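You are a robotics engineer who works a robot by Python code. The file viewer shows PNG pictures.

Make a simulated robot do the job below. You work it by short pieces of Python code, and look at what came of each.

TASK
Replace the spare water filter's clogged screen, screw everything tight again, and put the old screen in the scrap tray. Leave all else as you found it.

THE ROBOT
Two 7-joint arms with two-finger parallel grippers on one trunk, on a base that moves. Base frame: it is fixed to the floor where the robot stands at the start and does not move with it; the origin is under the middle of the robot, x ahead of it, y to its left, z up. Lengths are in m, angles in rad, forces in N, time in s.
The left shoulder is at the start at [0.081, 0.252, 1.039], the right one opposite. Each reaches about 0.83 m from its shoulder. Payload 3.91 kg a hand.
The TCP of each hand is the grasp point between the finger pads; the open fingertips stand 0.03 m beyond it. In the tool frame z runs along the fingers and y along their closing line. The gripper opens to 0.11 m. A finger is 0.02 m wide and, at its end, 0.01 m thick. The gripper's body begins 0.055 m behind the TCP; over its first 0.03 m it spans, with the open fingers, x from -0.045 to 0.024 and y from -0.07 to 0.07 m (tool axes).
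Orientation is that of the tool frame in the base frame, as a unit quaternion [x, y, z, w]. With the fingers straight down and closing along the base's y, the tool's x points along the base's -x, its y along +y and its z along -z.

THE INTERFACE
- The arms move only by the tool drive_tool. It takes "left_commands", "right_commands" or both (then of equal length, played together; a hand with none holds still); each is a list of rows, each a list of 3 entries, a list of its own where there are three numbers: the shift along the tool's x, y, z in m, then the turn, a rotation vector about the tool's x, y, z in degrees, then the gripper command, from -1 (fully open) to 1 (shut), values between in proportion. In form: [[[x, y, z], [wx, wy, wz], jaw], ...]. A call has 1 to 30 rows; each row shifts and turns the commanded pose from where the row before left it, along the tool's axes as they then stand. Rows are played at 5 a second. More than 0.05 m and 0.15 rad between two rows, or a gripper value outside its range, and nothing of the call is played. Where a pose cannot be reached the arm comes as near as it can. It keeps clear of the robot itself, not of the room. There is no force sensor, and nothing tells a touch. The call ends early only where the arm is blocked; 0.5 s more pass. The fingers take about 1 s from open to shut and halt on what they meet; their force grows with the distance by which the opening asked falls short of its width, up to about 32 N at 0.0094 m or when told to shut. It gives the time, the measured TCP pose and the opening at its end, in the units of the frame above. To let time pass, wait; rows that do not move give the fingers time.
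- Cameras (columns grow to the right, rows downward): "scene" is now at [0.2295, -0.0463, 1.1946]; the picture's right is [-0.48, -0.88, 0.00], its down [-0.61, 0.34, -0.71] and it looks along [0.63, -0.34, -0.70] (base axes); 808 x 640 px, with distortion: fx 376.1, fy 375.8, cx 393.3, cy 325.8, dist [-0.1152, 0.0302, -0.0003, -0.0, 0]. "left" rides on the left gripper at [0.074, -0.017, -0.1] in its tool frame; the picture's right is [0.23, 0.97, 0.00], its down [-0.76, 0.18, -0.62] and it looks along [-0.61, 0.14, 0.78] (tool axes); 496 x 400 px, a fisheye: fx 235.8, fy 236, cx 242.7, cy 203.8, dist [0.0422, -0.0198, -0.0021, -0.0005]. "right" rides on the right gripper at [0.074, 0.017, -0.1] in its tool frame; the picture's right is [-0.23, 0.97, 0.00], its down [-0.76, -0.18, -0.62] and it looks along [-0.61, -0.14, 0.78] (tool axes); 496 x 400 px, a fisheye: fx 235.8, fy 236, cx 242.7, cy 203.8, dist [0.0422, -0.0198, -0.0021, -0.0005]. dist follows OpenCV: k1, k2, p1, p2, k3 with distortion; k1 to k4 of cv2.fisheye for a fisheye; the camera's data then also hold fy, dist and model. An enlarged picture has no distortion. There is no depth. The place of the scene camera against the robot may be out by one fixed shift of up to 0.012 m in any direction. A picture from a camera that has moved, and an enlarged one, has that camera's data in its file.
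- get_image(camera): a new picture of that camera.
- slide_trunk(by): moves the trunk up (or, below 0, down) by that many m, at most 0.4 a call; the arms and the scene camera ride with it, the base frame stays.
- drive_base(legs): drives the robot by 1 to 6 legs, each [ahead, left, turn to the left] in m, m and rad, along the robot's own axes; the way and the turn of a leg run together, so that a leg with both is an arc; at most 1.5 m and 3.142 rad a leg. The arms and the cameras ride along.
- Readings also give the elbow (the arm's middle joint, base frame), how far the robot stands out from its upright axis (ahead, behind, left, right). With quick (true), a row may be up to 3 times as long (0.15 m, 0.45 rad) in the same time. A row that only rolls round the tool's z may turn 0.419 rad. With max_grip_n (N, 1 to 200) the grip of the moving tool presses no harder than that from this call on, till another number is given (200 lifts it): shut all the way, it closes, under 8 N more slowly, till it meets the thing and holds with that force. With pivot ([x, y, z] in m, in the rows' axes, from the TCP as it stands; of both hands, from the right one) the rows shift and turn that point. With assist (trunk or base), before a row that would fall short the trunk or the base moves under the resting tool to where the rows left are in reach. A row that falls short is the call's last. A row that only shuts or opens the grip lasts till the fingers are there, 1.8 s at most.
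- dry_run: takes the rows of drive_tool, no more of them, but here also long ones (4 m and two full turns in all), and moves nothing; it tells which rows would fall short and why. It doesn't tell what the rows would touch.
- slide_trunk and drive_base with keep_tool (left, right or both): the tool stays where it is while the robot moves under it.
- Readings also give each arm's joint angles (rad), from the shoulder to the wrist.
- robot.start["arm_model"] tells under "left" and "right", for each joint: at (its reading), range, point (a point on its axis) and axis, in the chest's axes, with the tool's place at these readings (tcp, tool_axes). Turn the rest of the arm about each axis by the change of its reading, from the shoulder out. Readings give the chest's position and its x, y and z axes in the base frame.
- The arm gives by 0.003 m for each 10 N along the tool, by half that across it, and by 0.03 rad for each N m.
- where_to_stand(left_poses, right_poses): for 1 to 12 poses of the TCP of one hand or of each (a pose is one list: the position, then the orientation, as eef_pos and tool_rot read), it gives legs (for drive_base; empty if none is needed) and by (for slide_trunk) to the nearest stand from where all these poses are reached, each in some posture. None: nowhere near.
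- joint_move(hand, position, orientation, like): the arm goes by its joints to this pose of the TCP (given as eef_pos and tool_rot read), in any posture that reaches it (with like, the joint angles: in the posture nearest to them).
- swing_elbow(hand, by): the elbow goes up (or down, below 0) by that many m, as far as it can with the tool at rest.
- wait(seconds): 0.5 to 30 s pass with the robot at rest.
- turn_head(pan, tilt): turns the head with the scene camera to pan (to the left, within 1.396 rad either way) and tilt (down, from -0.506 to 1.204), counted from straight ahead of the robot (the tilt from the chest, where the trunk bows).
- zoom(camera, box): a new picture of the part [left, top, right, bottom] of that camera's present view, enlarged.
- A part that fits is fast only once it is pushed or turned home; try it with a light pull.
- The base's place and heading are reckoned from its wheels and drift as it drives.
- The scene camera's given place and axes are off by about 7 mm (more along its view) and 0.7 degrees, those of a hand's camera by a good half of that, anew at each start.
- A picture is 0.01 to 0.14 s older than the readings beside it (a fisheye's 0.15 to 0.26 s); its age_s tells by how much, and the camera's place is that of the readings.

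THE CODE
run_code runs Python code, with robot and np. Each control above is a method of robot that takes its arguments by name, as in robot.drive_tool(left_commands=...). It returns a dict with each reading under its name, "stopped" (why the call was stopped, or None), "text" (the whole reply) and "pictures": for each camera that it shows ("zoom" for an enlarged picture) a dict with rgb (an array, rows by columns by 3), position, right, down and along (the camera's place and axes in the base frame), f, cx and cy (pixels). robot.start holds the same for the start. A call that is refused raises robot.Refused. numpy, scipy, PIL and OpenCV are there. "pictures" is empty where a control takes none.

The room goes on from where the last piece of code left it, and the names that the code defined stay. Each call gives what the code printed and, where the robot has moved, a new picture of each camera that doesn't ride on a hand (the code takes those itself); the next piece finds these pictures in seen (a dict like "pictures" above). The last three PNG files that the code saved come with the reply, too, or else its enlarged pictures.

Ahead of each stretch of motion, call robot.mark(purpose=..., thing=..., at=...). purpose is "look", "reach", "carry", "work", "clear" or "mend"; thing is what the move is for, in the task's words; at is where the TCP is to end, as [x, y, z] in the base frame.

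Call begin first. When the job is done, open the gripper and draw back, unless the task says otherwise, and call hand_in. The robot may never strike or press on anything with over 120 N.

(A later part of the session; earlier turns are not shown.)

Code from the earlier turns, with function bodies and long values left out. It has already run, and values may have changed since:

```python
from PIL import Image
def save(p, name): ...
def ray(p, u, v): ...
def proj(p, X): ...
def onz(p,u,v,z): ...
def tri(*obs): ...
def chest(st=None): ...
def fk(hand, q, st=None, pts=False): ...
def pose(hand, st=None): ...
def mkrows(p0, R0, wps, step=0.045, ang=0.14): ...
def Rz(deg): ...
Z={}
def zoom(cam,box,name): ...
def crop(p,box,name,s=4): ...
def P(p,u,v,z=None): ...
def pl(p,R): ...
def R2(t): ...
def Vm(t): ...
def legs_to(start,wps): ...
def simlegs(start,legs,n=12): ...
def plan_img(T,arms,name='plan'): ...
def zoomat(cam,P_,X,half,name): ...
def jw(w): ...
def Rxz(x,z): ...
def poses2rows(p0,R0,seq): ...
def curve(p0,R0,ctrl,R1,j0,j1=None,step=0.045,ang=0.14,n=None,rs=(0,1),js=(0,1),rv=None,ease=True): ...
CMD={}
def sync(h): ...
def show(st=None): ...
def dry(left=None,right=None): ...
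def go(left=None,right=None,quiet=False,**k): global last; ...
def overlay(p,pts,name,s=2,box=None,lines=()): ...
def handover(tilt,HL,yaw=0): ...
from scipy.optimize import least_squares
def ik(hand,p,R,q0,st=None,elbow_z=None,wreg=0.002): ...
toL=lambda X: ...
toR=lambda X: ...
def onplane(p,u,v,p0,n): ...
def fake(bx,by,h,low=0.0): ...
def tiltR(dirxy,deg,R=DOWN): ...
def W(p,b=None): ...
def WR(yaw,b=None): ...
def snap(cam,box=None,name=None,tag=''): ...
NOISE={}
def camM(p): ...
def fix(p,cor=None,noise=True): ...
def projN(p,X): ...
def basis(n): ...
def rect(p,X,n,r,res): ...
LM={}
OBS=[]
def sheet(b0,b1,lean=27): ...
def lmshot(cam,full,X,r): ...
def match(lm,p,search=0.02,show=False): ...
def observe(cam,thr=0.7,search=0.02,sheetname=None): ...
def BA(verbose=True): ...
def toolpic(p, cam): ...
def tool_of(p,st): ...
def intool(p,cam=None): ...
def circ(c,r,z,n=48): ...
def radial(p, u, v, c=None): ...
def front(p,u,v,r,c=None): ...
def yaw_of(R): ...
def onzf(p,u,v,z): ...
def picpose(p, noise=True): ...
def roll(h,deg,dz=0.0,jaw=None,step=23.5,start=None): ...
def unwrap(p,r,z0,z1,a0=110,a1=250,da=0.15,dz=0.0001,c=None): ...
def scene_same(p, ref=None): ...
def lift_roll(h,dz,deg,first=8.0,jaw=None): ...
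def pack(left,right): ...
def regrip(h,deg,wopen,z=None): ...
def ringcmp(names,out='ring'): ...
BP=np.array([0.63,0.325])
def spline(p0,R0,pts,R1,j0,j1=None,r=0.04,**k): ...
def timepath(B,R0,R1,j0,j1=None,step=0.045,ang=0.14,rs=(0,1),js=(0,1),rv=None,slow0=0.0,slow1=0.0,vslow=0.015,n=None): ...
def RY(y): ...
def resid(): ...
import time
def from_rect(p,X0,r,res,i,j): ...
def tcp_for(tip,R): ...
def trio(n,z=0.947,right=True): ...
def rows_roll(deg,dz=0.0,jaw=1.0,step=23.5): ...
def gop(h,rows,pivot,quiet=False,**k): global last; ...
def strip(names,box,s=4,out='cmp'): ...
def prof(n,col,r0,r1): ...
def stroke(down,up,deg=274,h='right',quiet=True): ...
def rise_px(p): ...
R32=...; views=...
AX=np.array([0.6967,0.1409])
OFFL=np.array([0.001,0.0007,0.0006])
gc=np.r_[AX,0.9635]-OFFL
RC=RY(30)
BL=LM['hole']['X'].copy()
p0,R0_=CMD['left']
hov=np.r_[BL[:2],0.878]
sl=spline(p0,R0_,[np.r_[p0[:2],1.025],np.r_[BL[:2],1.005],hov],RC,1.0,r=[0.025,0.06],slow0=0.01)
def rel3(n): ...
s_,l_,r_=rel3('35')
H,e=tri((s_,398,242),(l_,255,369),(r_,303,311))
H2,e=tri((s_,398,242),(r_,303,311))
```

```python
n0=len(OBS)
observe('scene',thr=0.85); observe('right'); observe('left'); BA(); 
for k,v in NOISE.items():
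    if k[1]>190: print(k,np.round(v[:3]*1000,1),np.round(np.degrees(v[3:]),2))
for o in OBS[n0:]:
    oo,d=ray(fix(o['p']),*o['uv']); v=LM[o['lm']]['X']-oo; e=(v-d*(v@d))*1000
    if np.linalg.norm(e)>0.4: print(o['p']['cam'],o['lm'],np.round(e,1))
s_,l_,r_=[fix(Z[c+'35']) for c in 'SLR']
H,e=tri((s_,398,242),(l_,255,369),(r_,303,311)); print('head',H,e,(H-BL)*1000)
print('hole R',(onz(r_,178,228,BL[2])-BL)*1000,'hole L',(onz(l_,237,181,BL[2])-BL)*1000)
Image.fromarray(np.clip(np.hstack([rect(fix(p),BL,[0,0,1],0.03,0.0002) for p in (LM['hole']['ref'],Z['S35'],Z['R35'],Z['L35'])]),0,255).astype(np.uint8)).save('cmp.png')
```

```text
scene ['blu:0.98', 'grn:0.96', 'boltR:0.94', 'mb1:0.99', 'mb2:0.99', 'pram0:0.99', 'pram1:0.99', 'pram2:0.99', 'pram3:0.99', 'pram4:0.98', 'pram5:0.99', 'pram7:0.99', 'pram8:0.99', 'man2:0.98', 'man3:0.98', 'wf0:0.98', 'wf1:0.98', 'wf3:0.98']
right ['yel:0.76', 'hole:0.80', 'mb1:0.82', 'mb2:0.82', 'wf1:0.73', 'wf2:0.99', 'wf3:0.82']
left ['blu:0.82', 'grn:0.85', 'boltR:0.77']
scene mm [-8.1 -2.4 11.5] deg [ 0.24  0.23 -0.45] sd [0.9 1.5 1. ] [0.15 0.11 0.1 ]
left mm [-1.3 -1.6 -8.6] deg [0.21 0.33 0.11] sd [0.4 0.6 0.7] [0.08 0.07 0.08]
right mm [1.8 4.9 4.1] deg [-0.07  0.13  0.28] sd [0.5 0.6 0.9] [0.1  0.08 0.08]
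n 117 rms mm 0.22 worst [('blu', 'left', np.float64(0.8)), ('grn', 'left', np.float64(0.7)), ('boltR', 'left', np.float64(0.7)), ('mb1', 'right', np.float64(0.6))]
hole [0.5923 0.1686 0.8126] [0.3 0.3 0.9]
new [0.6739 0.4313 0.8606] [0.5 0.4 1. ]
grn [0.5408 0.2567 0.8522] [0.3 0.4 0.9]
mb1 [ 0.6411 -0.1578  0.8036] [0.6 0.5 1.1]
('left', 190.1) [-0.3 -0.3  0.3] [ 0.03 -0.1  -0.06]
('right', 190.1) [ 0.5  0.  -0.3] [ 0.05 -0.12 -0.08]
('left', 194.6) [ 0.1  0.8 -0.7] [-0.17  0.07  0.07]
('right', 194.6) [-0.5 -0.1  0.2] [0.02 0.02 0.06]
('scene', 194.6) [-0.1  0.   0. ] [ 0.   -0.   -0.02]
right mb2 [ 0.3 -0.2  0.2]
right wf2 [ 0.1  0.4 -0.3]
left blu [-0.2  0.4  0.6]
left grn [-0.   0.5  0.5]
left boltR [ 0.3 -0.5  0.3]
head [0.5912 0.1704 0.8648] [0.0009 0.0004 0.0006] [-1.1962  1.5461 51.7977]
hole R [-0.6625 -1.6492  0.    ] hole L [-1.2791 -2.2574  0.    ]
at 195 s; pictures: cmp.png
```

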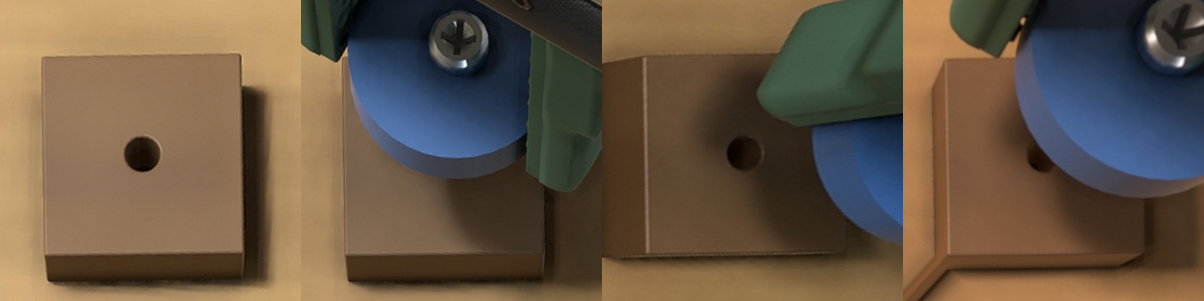

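```python
BL=np.array([0.5917,0.1670,0.8128])
p=snap('scene',[585,130,808,240],'WF')
c=onplane(fix(p),*projN(fix(p),onplane(fix(snap('scene')),690,190,LM['wf1']['X'],LM['wf1']['n'])),LM['wf1']['X'],LM['wf1']['n'])
p=snap('scene',[585,140,700,231],'WF1'); p2=snap('scene',[693,140,808,231],'WF2')
A1=rect(fix(p),LM['wf0']['X']*0.5+LM['wf1']['X']*0.5,LM['wf1']['n'],0.1,0.00025)[:,::-1]
c=onplane(fix(p2),300,330,LM['wf1']['X'],LM['wf1']['n']); A2=rect(fix(p2),c,LM['wf1']['n'],0.1,0.00025)[:,::-1]
Image.fromarray(np.clip(np.hstack([A1,A2]),0,255).astype(np.uint8)).save('cmp.png')
```

```text
at 195 s; pictures: WF1.png, WF2.png, cmp.png
```

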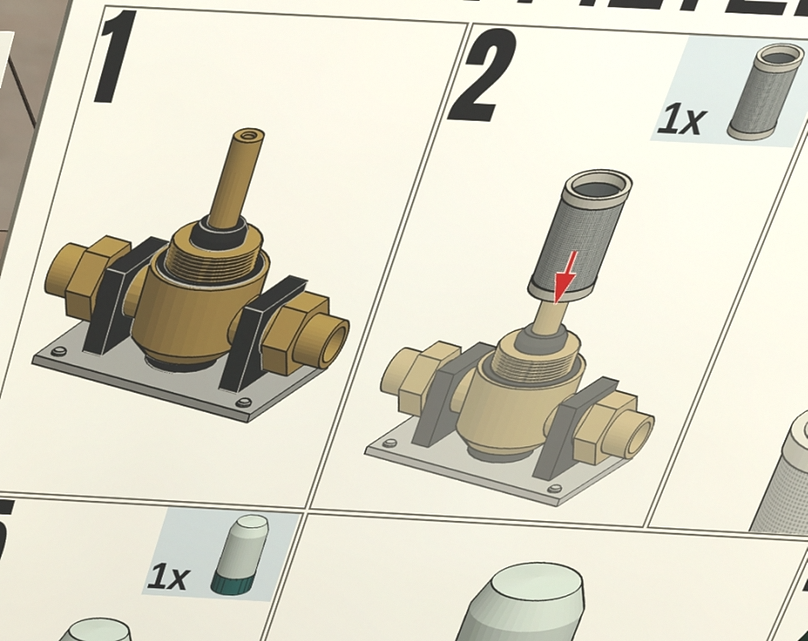

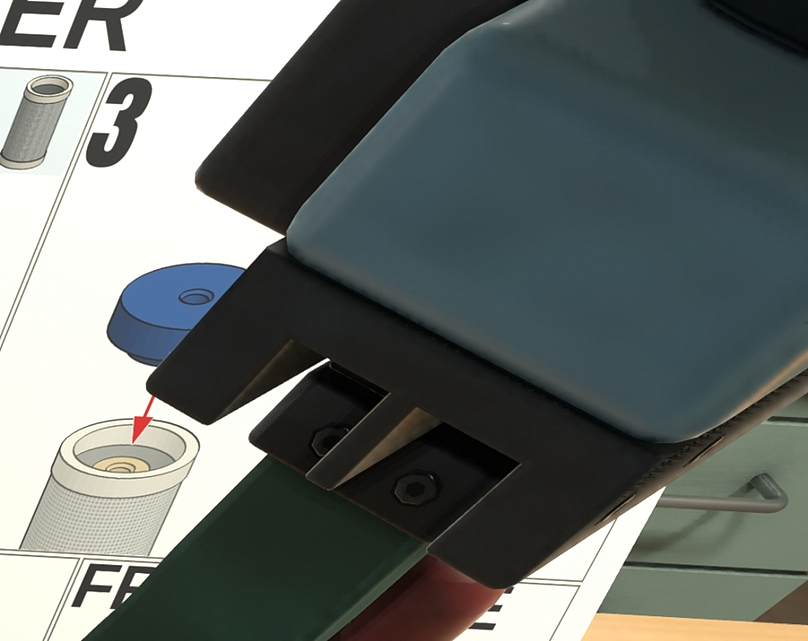

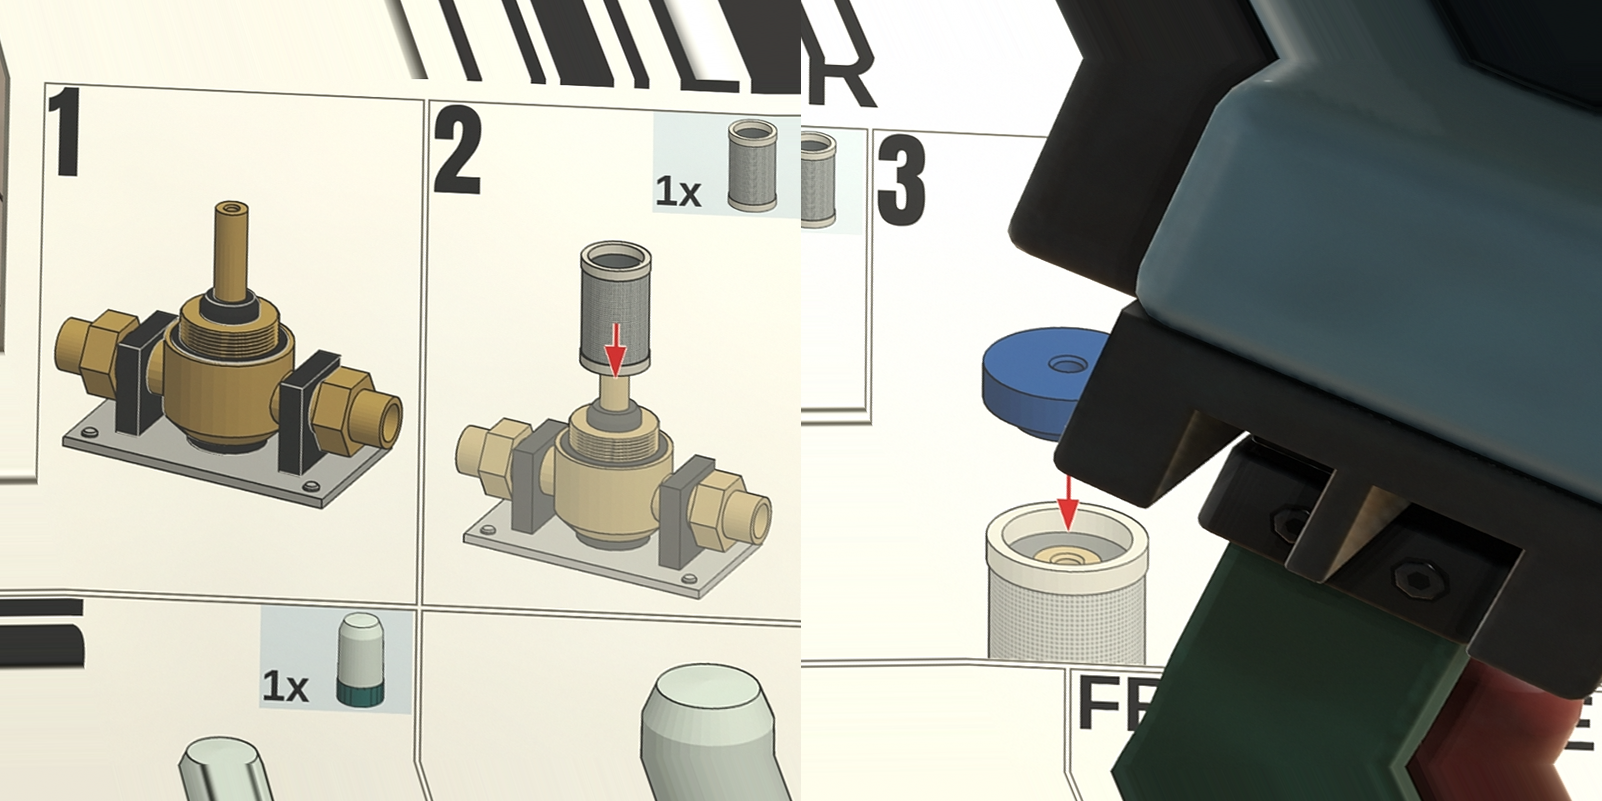

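```python
p0,R0_=CMD['left']; d0=np.array([0.0005,-0.0032,0])
go(left=[(p0+d0+[0,0,-0.012],R0_,1.0),(p0+d0+[0,0,-0.022],R0_,1.0),(p0+d0+[0,0,-0.028],R0_,1.0),(p0+d0+[0,0,-0.0322],R0_,1.0)]); time.sleep(0.4)
views('36',BL+[0,0,0.01],hs=40,hl=50,hr=22)
```

```text
left: [0.5924 0.1659 0.8485] w=0.039 q=[1.337, 0.3, -1.564, 1.724, 1.08, -1.51, 2.004] err(mm)=[-0.5  0.3  2.7] rot(deg)=[ 0.22  0.06 -0.09]
right: [ 0.619  -0.1322  1.1402] w=0.0288 q=[2.058, 0.977, -1.531, 1.957, 1.773, -1.728, 0.344] err(mm)=[-1.  -2.2  0.2] rot(deg)=[ 0.03 -0.11  0.02]
t 195.7 chest [0.2181, 0.1586, 1.232] stopped None [("left joints allow a turn about the tool's z of", [5.061, -1.571])]
at 196 s; pictures: scene, S36.png, L36.png, R36.png
```

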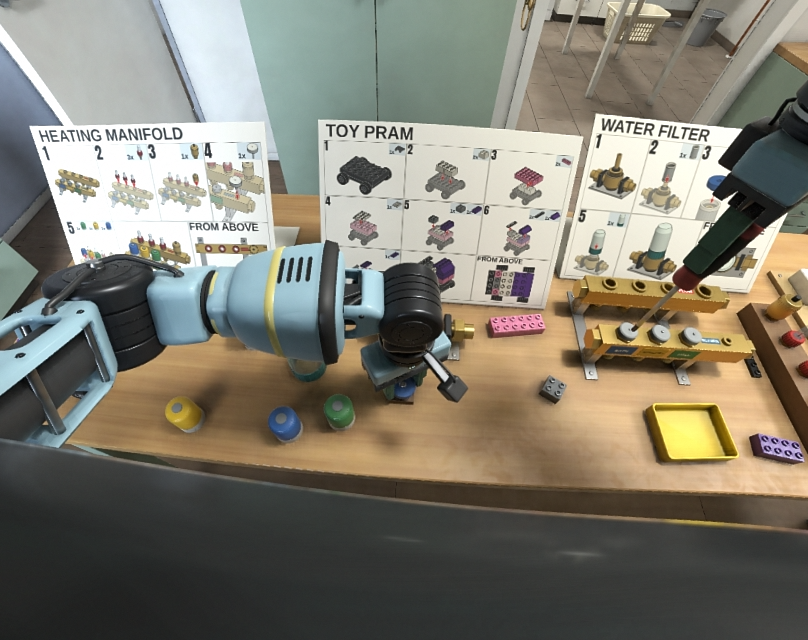

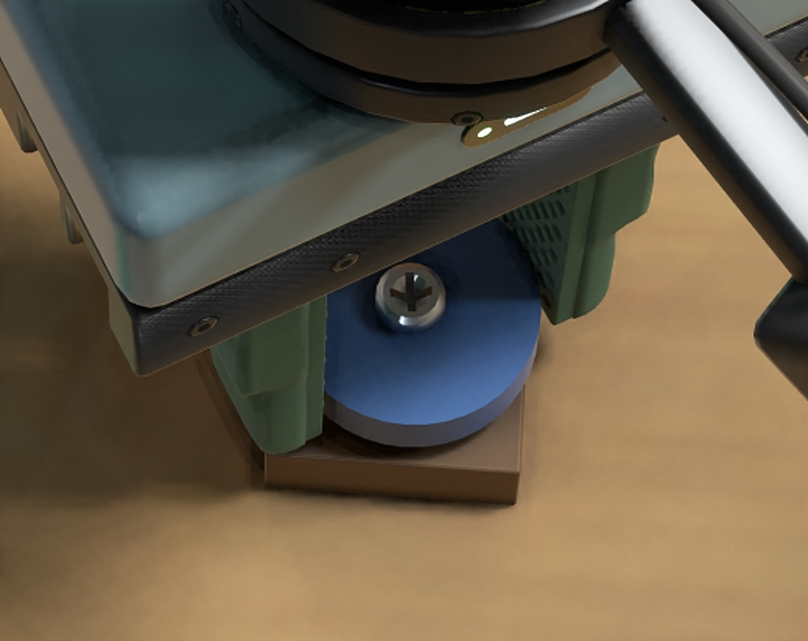

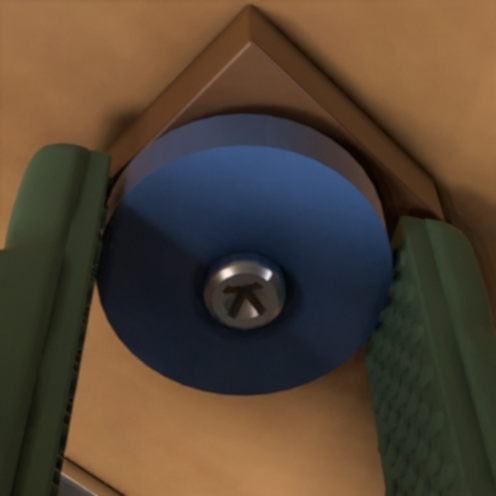

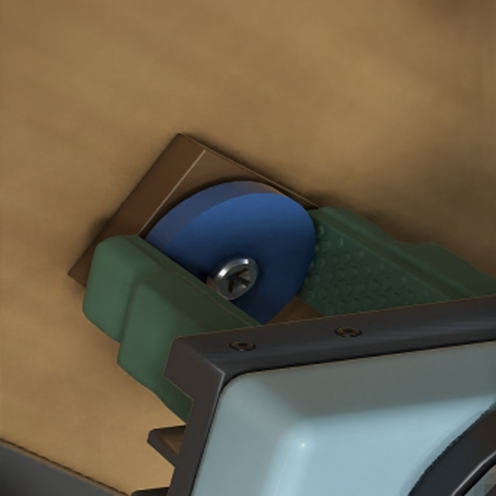

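```python
CAP_PARK=CMD['left'][0].copy()
p0,R0_=CMD['left']; go_=np.r_[AX,0.920]-OFFL
sl=[(p0,R0_,jw(0.06))]+spline(p0,R0_,[np.r_[p0[:2],0.985],np.r_[go_[:2],1.0],go_],RC,jw(0.06),r=[0.06,0.03])
for s_ in sl: print(s_[0],round(np.linalg.norm(s_[0][:2]-AX),3))
robot.mark(purpose='reach', thing='clogged screen', at=go_.tolist())
go(left=sl+[(go_,RC,1.0)],max_grip_n=16); time.sleep(0.3)
robot.mark(purpose='carry', thing='clogged screen', at=[0.53,0.06,0.847])
go(left=[(go_+[0,0,0.006],RC,1.0),(go_+[0,0,0.015],RC,1.0)]); time.sleep(0.3)
views('37',np.r_[AX,0.90],hs=50,hl=70,hr=30)
```

```text
[0.5929 0.1656 0.8458] 0.107
[0.5929 0.1656 0.8634] 0.107
[0.5929 0.1656 0.8935] 0.107
[0.5932 0.1656 0.9335] 0.106
[0.6052 0.1626 0.971 ] 0.094
[0.6377 0.1546 0.9913] 0.061
[0.6762 0.145  0.9962] 0.021
[0.6957 0.1402 0.9671] 0.001
[0.6957 0.1402 0.937 ] 0.001
[0.6957 0.1402 0.9194] 0.001
left: [0.6942 0.1398 0.9203] w=0.0379 q=[1.494, 0.164, -1.44, 1.372, 1.227, -1.573, 1.749] err(mm)=[-1.5 -0.4  0.9] rot(deg)=[ 0.03 -0.11 -0.09]
right: [ 0.6193 -0.1325  1.1398] w=0.0288 q=[2.056, 0.977, -1.532, 1.957, 1.773, -1.728, 0.344] err(mm)=[-0.7 -2.5 -0.2] rot(deg)=[ 0.03 -0.11  0.02]
t 199.6 chest [0.2185, 0.1583, 1.232] stopped None [("left joints allow a turn about the tool's z of", [4.712, -1.571])]
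left: [0.6947 0.1391 0.9357] w=0.0374 q=[1.513, 0.162, -1.424, 1.386, 1.241, -1.602, 1.759] err(mm)=[-1.  -1.1  1.3] rot(deg)=[ 0.25 -0.05 -0.09]
right: [ 0.6193 -0.1323  1.1399] w=0.0288 q=[2.056, 0.977, -1.532, 1.957, 1.773, -1.728, 0.344] err(mm)=[-0.7 -2.3 -0.1] rot(deg)=[ 0.03 -0.11  0.02]
t 200.4 chest [0.2183, 0.1585, 1.232] stopped None [("left joints allow a turn about the tool's z of", [4.712, -1.571])]
at 200 s; pictures: scene, S37.png, L37.png, R37.png
```

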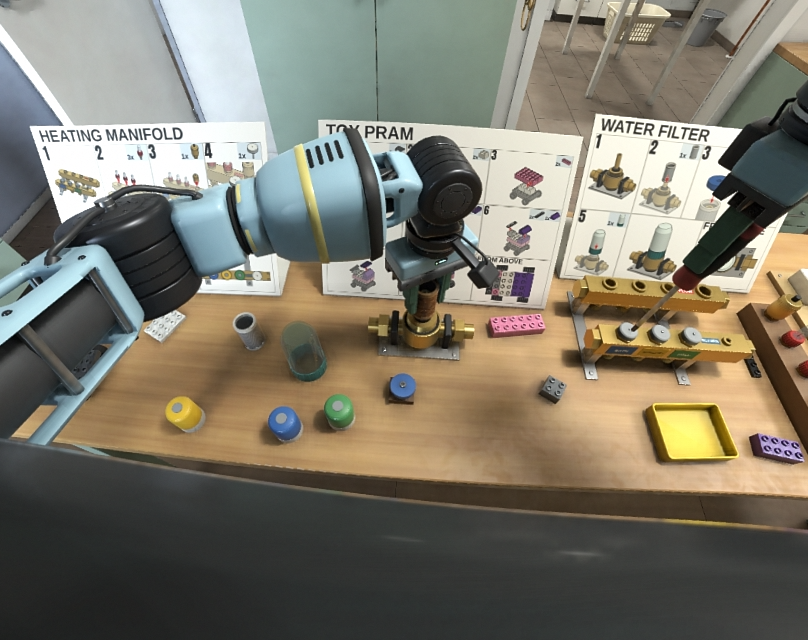

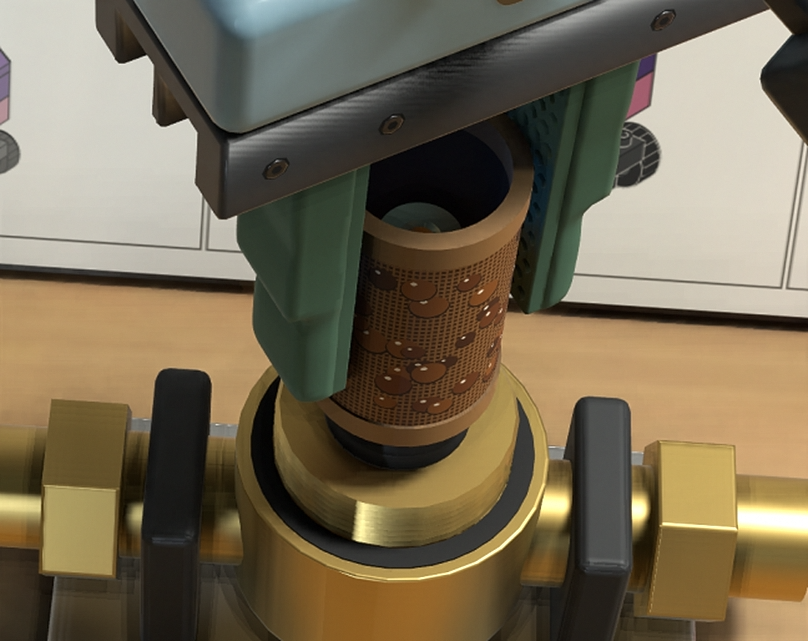

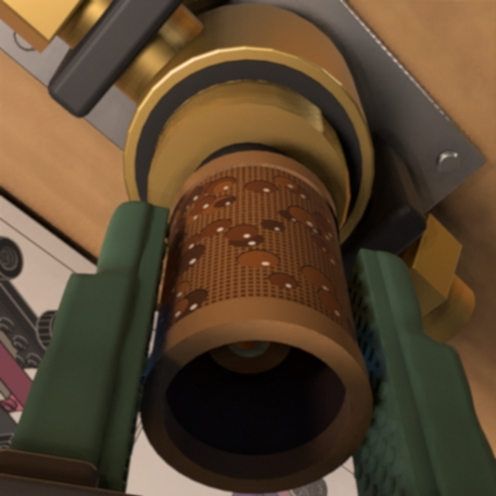

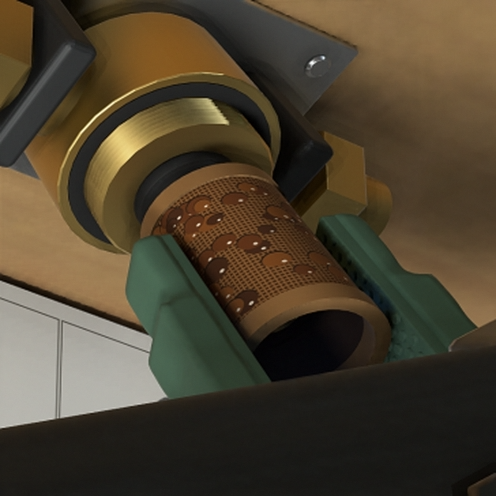

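```python
OP=np.array([0.53,0.06])
p0,R0_=CMD['left']
sl=spline(p0,R0_,[np.r_[p0[:2],1.02],np.r_[OP,0.98],np.r_[OP,0.8455]],RY(15),1.0,r=[0.025,0.07],rs=(0.25,0.85),slow1=0.005,vslow=0.016)
for s_ in sl: print(s_[0],round(np.linalg.norm(s_[0][:2]-AX),3))
if 'every' in dry(left=sl):
    go(left=sl); time.sleep(0.3)
    views('38',np.r_[OP,0.82],hs=45,cams=('right',))
obs=[o for o in OBS if o['lm']=='new']
X0=LM['new']['X']
Image.fromarray(np.clip(np.hstack([rect(fix(o['p']),X0,[0,0,1],0.025,0.0002) for o in obs[:5]]),0,255).astype(np.uint8)).save('cmp.png'); print(X0,[o['p']['cam'] for o in obs])
snap('scene',[390,280,460,336],'S38')
```

```text
[0.6957 0.1402 0.9559] 0.001
[0.6957 0.1402 0.994 ] 0.001
[0.6691 0.1273 1.0136] 0.031
[0.6301 0.1084 1.0042] 0.074
[0.591  0.0895 0.9947] 0.117
[0.5549 0.072  0.9767] 0.158
[0.5335 0.0617 0.94  ] 0.181
[0.53   0.06   0.8961] 0.185
[0.53   0.06   0.8638] 0.185
[0.53   0.06   0.8455] 0.185
rows 10 every row is in reach
left: [0.53   0.0594 0.848 ] w=0.0374 q=[1.344, -0.003, -1.655, 1.602, 1.077, -1.515, 1.95] err(mm)=[ 0.  -0.6  2.5] rot(deg)=[ 0.01 -0.11  0.17]
right: [ 0.6189 -0.1319  1.14  ] w=0.0288 q=[2.056, 0.977, -1.532, 1.957, 1.772, -1.728, 0.344] err(mm)=[-1.1 -1.9  0. ] rot(deg)=[ 0.03 -0.11  0.02]
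t 202.9 chest [0.2179, 0.1603, 1.2328] stopped None [("left joints allow a turn about the tool's z of", [5.061, -1.571])]
[0.6739 0.4313 0.8606] ['scene', 'left', 'left', 'right', 'left']
at 203 s; pictures: scene, R38.png, cmp.png, S38.png
```

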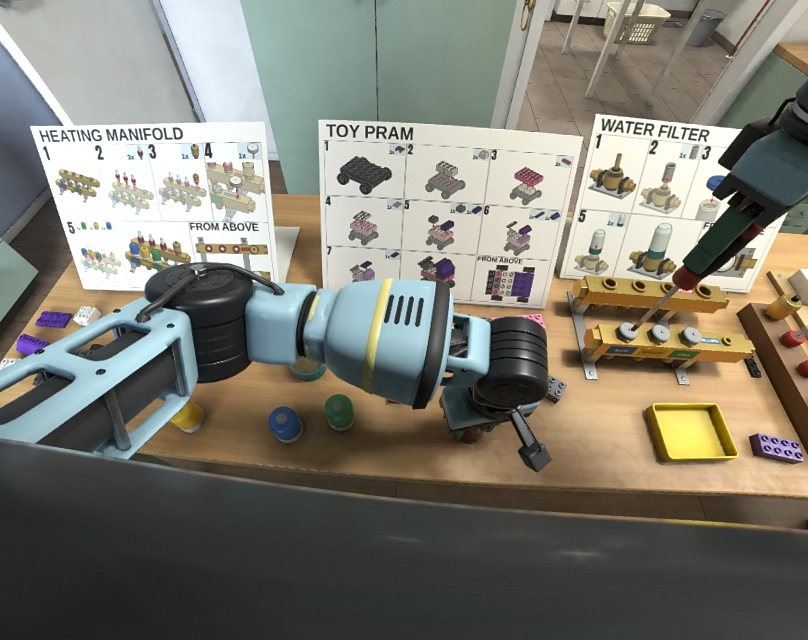

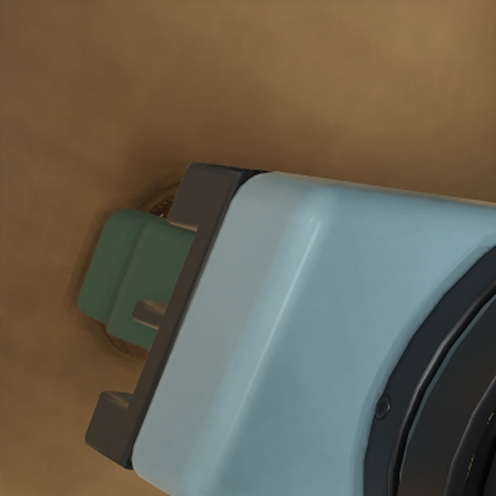

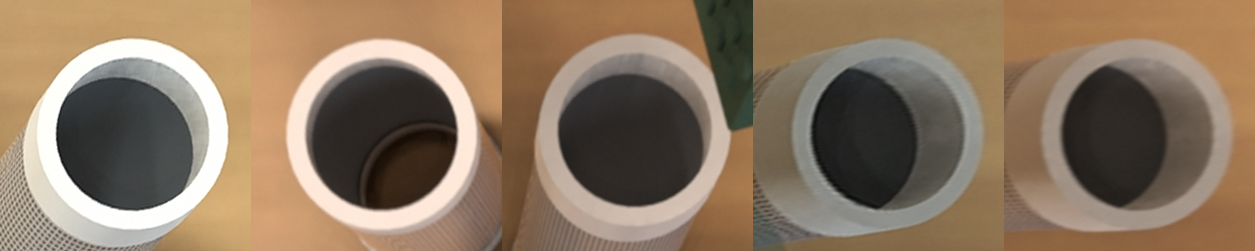

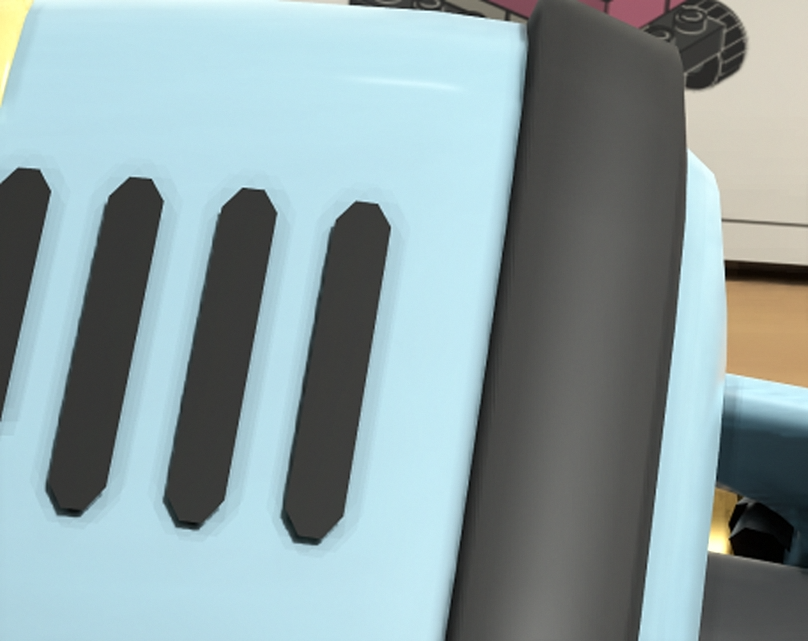

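```python
OLD_PARK=CMD['left']
NS=np.array([0.6721,0.4329]); OFFL=np.array([-0.0004,0.0,0.0015])
p0,R0_=CMD['left']; gn=np.r_[NS,0.848]-OFFL
sl=[(p0,R0_,jw(0.062))]+spline(p0,R0_,[np.r_[p0[:2],0.965],np.r_[gn[:2],1.0],gn+[0,0,0.055]],RC,jw(0.062),r=[0.06,0.06],rs=(0.1,0.9))
for s_ in sl: print(s_[0],round(np.linalg.norm(s_[0][:2]-BP),3))
if 'every' in dry(left=sl):
    robot.mark(purpose='reach', thing='new screen', at=gn.tolist())
    go(left=sl); time.sleep(0.4)
    L39=observe('left'); BA()
    views('39',np.r_[NS,0.85],hl=60,cams=('left',))
    l_=fix(Z['L39']); overlay(l_,[],'ov',2,lines=[circ(NS,0.019,0.8606),circ(NS,0.015,0.8606),circ(NS,0.019,0.7995)])
    print(picpose(L39)[0]-CMD['left'][0])
    snap('scene',[390,280,460,336],'S39')
```

```text
[0.53   0.06   0.8455] 0.283
[0.53   0.06   0.8646] 0.283
[0.53   0.06   0.8982] 0.283
[0.5325 0.0666 0.9397] 0.276
[0.5439 0.0964 0.9661] 0.244
[0.5589 0.1356 0.9721] 0.202
[0.574  0.1752 0.9758] 0.16
[0.5891 0.2148 0.9795] 0.118
[0.6043 0.2543 0.9832] 0.075
[0.6194 0.2939 0.987 ] 0.033
[0.6345 0.3335 0.9907] 0.01
[0.6496 0.3731 0.9944] 0.052
[0.6645 0.4119 0.9889] 0.093
[0.6721 0.4319 0.9541] 0.115
[0.6725 0.4329 0.9206] 0.116
[0.6725 0.4329 0.9015] 0.116
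rows 16 every row is in reach
left: [0.6704 0.434  0.9037] w=0.0626 q=[1.388, 0.946, -1.389, 1.805, 1.281, -1.454, 1.417] err(mm)=[-2.1  1.1  2.2] rot(deg)=[-0.03  0.11 -0.09]
right: [ 0.6195 -0.1321  1.14  ] w=0.0288 q=[2.054, 0.976, -1.532, 1.957, 1.772, -1.728, 0.344] err(mm)=[-0.5 -2.1  0. ] rot(deg)=[ 0.03 -0.11  0.02]
t 206.8 chest [0.2183, 0.1601, 1.2332] stopped None [("left joints allow a turn about the tool's z of", [4.363, -1.571])]
left ['yel:0.71', 'new:0.87', 'pram6:0.98']
scene mm [-8.  -2.5 11.6] deg [ 0.23  0.23 -0.45] sd [0.9 1.5 0.9] [0.15 0.1  0.1 ]
left mm [-1.3 -1.6 -8.5] deg [0.21 0.33 0.1 ] sd [0.3 0.6 0.7] [0.08 0.07 0.08]
right mm [1.8 4.9 4.2] deg [-0.07  0.13  0.28] sd [0.5 0.6 0.8] [0.1  0.08 0.08]
n 120 rms mm 0.22 worst [('blu', 'left', np.float64(0.8)), ('grn', 'left', np.float64(0.7)), ('boltR', 'left', np.float64(0.7)), ('mb1', 'right', np.float64(0.6))]
hole [0.5923 0.1686 0.8126] [0.3 0.3 0.9]
new [0.6739 0.4312 0.8606] [0.4 0.4 0.9]
grn [0.5408 0.2566 0.8522] [0.3 0.3 0.9]
mb1 [ 0.6411 -0.1578  0.8037] [0.6 0.5 1.1]
[-0.0009  0.0018  0.0033]
at 207 s; pictures: scene, L39.png, ov.png, S39.png
```

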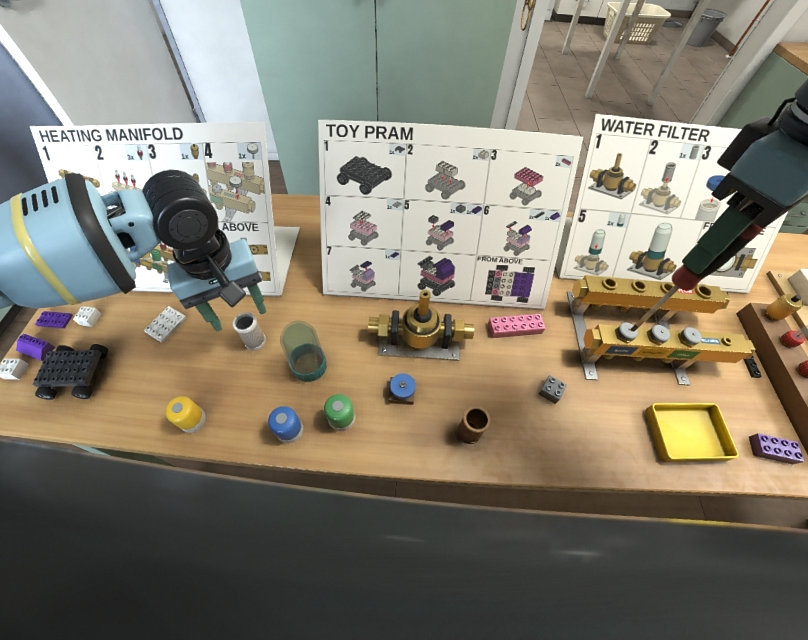

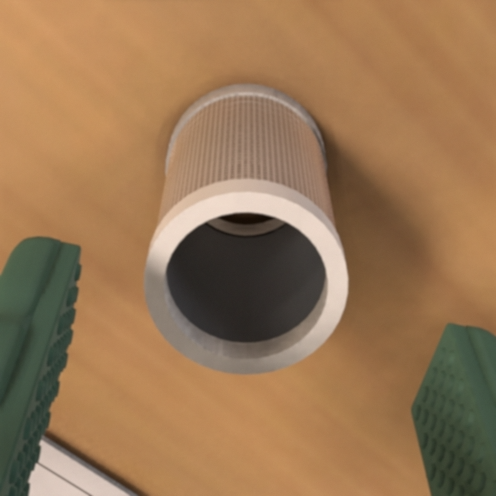

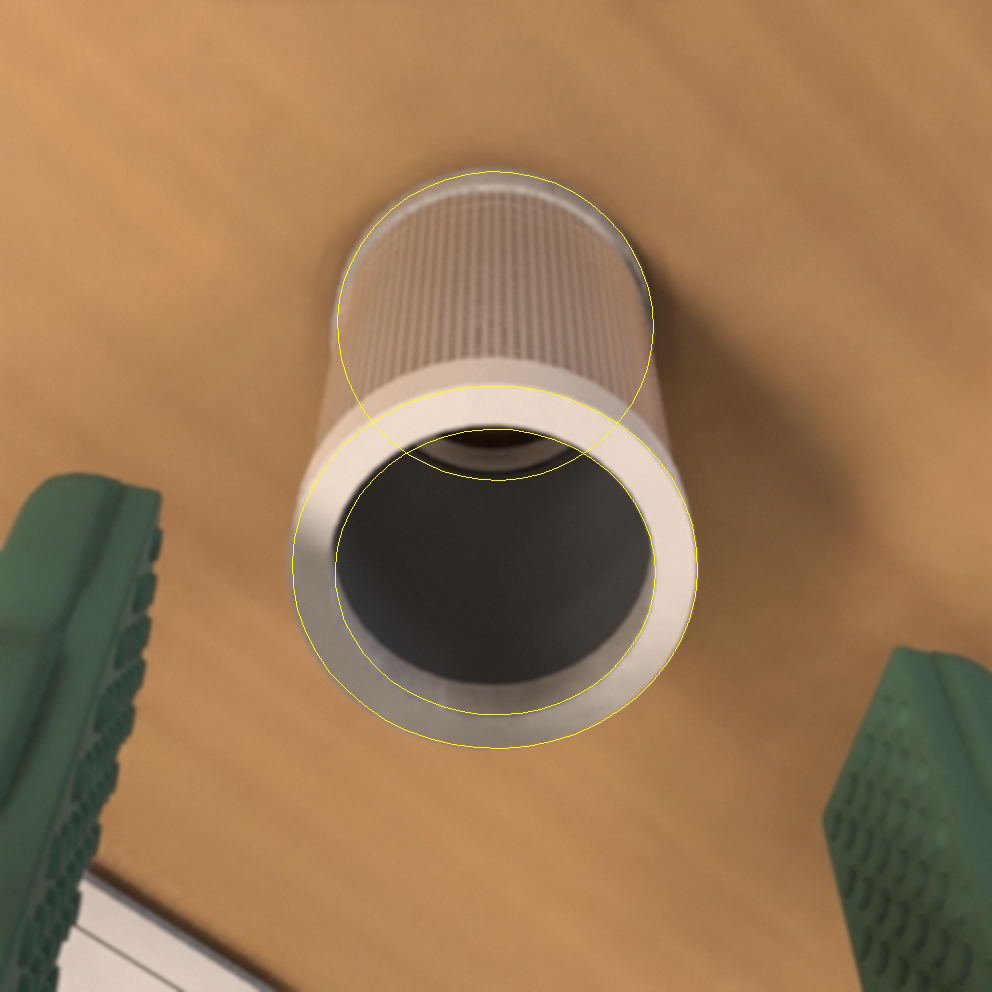

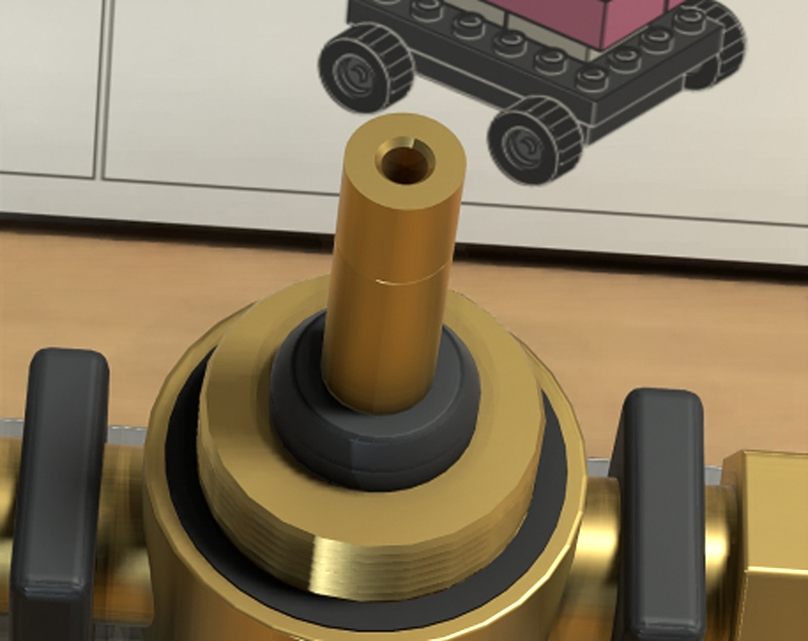

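```python
gn=np.r_[NS,0.848]-np.array([-0.0012,0.0012,0.0025])
go(left=curve(*CMD['left'],[gn],RC,jw(0.062),jw(0.052),step=0.03,js=(0.5,1))+[(gn,RC,1.0)],max_grip_n=20); time.sleep(0.3)
NEW_GRIP=pose('left')[0]
views('40',np.r_[NS,0.84],hl=70,cams=('left',))
robot.mark(purpose='carry', thing='new screen', at=[*AX,0.92])
p0,R0_=CMD['left']; t1=np.r_[AX,0.945]-np.array([-0.0005,-0.0003,0.001])
sl=spline(p0,R0_,[np.r_[p0[:2],0.98],np.r_[t1[:2],1.025],np.r_[t1[:2],0.988]],RC,1.0,r=[0.05,0.03],vslow=0.018)
for s_ in sl: print(s_[0],round(np.linalg.norm(s_[0][:2]-BP),3),round(np.linalg.norm(s_[0][:2]-AX),3))
go(left=sl); time.sleep(0.4)
views('41',np.r_[AX,0.935],hs=50,hl=70,hr=30)
```

```text
left: [0.6717 0.4317 0.8456] w=0.0373 q=[1.293, 0.899, -1.417, 1.719, 1.196, -1.349, 1.4] err(mm)=[-1.6 -0.   0.1] rot(deg)=[-0.05 -0.25 -0.09]
right: [ 0.6195 -0.1321  1.1398] w=0.0288 q=[2.054, 0.976, -1.532, 1.957, 1.772, -1.728, 0.344] err(mm)=[-0.5 -2.1 -0.2] rot(deg)=[ 0.03 -0.11  0.02]
t 208.6 chest [0.2182, 0.16, 1.2332] stopped None [("left joints allow a turn about the tool's z of", [4.363, -1.571])]
[0.6733 0.4317 0.8695] 0.115 0.292
[0.6733 0.4317 0.9099] 0.115 0.292
[0.6736 0.4281 0.9536] 0.112 0.288
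[0.6761 0.3981 0.9836] 0.086 0.258
[0.6796 0.3551 0.9919] 0.058 0.215
[0.6832 0.3117 0.9986] 0.055 0.171
[0.6867 0.2682 1.0053] 0.08 0.128
[0.6903 0.2248 1.012 ] 0.117 0.084
[0.6939 0.1814 1.0188] 0.157 0.041
[0.6969 0.1447 1.0115] 0.192 0.004
[0.6972 0.1412 0.988 ] 0.196 0.001
left: [0.6952 0.1395 0.9869] w=0.0373 q=[1.602, 0.171, -1.401, 1.428, 1.321, -1.662, 1.789] err(mm)=[-2.  -1.7 -1.1] rot(deg)=[ 0.09 -0.33 -0.09]
right: [ 0.6196 -0.1318  1.1401] w=0.0288 q=[2.056, 0.976, -1.532, 1.957, 1.772, -1.728, 0.344] err(mm)=[-0.4 -1.8  0.1] rot(deg)=[ 0.03 -0.11  0.02]
t 211.3 chest [0.2172, 0.1595, 1.2327] stopped None [("left joints allow a turn about the tool's z of", [4.712, -1.396])]
at 211 s; pictures: scene, S41.png, L41.png, R41.png
```

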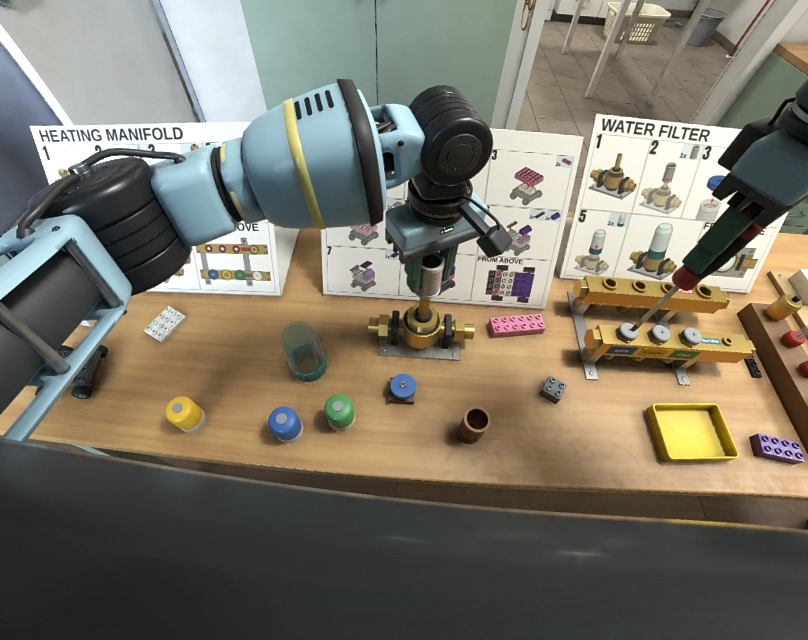

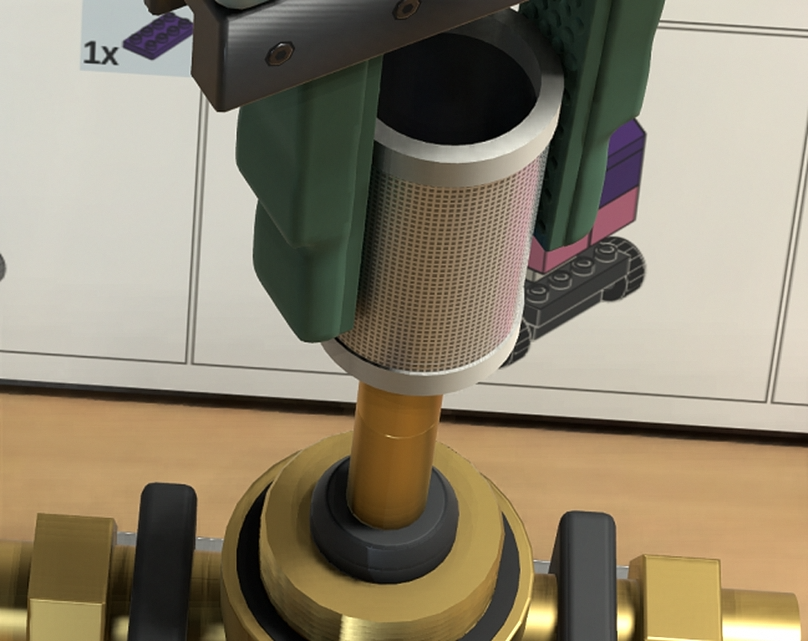

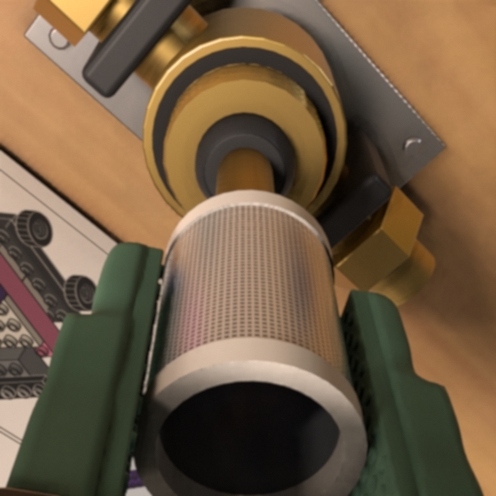

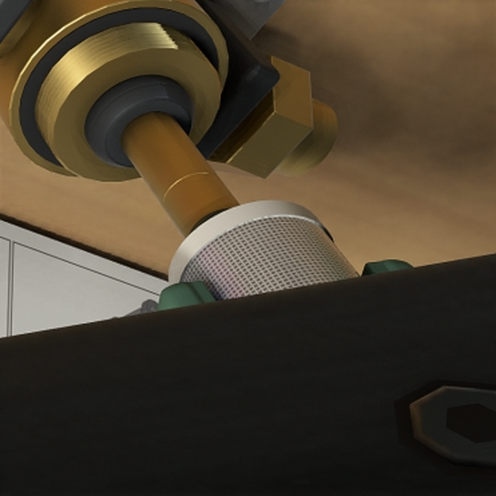

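```python
def register():
    for c in ('scene','right','left'): observe(c,thr=0.85 if c=='scene' else 0.75)
    BA(False)
register()
def fitcirc(obs,r,x0):
    def f(x): return [np.linalg.norm(onz(p,u,v,x[2])[:2]-x[:2])-r for p,u,v in obs]
    s=least_squares(f,x0,x_scale=1e-3); return s.x,np.round(s.fun*1000,1)
s_,l_,r_=[fix(Z[c+'41']) for c in 'SLR']
ob=[(s_,345,372),(s_,380,391),(s_,420,396),(s_,470,387),(s_,510,355),(s_,523,320),(r_,168,272),(r_,180,243),(r_,215,213),(r_,260,201),(r_,305,205),(r_,330,228),(l_,245,190),(l_,200,202),(l_,292,201),(l_,174,228),(l_,322,228)]
print(fitcirc(ob,0.019,np.r_[AX,0.94]))
ob=[(s_,311,512),(s_,330,562),(s_,380,583),(s_,435,567),(s_,458,520),(r_,85,128),(r_,108,88),(r_,152,74),(r_,188,95),(r_,108,165),(l_,195,165),(l_,243,113),(l_,294,160)]
print('spigot',fitcirc(ob,0.0148,np.r_[AX,0.874]))
L_=[circ(AX,0.019,0.941),circ(AX,0.0148,0.872),circ(AX,0.0255,0.872)]
overlay(s_,[],'ov',2,(200,200,580,640),lines=L_); overlay(r_,[],'ov3',3,(20,0,380,330),lines=L_)
```

```text
scene ['yel:0.97', 'blu:0.99', 'grn:0.99', 'boltL:0.94', 'boltR:0.98', 'mb1:0.99', 'mb2:0.99', 'pram2:0.99', 'pram5:0.89', 'pram6:1.00', 'pram7:0.99', 'man0:1.00', 'wf0:0.98', 'wf1:0.98', 'wf3:0.98']
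right ['yel:0.83', 'blu:0.86', 'grn:0.85', 'mb1:0.81', 'mb2:0.81', 'wf2:0.98', 'wf3:0.81']
left ['yel:0.78', 'blu:0.84', 'grn:0.83', 'boltR:0.86', 'pram5:0.99', 'pram7:0.98']
(array([0.6942, 0.1397, 0.9419]), array([ 0.1,  0.4,  0. ,  0.1,  0.1,  0.4,  0.3,  0.4,  0.5, -0.6,  0.1,
        1.4, -0.4,  0. , -0.6,  0.1, -0.5]))
spigot (array([0.6965, 0.1404, 0.8725]), array([-0.3,  0.4,  0.6,  0.3,  0.2, -0.3,  0.7,  0.5,  0.4,  2.4, -0.1,
       -0.3,  0.1]))
at 211 s; pictures: ov.png, ov3.png
```

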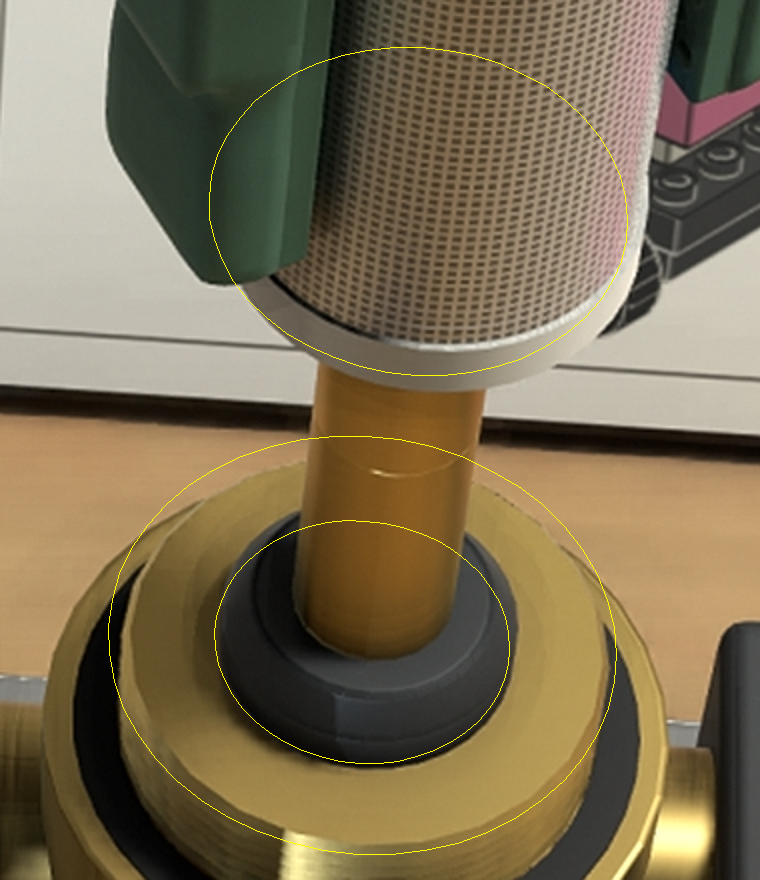

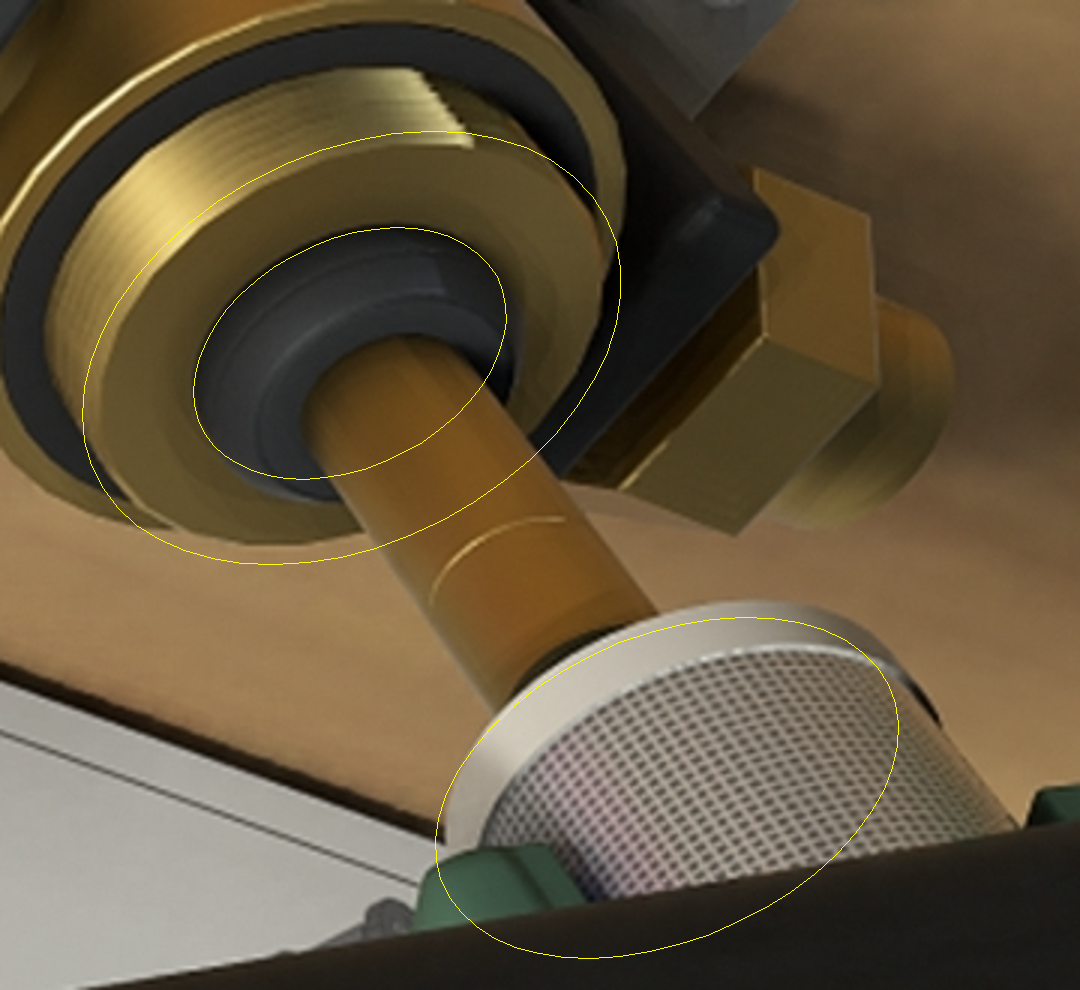

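```python
p0,R0_=CMD['left']; d0=np.array([0.0021,0.0008,0])
robot.mark(purpose='work', thing='new screen', at=[*AX,0.917])
go(left=[(p0+d0+[0,0,-z],R0_,1.0) for z in (0.012,0.03,0.046,0.056,0.063,0.068,0.072,0.074)]); time.sleep(0.4)
views('42',np.r_[AX,0.90],hs=50,hl=70,hr=30)
```

```text
left: [0.6957 0.1412 0.9189] w=0.0373 q=[1.51, 0.162, -1.473, 1.356, 1.25, -1.543, 1.745] err(mm)=[-3.6 -0.8  4.9] rot(deg)=[-0.08 -0.14 -0.2 ]
right: [ 0.6187 -0.1306  1.1402] w=0.0288 q=[2.054, 0.976, -1.532, 1.957, 1.772, -1.726, 0.344] err(mm)=[-1.3 -0.6  0.2] rot(deg)=[ 0.03 -0.11  0.02]
t 213.1 chest [0.2173, 0.1592, 1.2324] stopped None [("left joints allow a turn about the tool's z of", [4.712, -1.745])]
at 213 s; pictures: scene, S42.png, L42.png, R42.png
```

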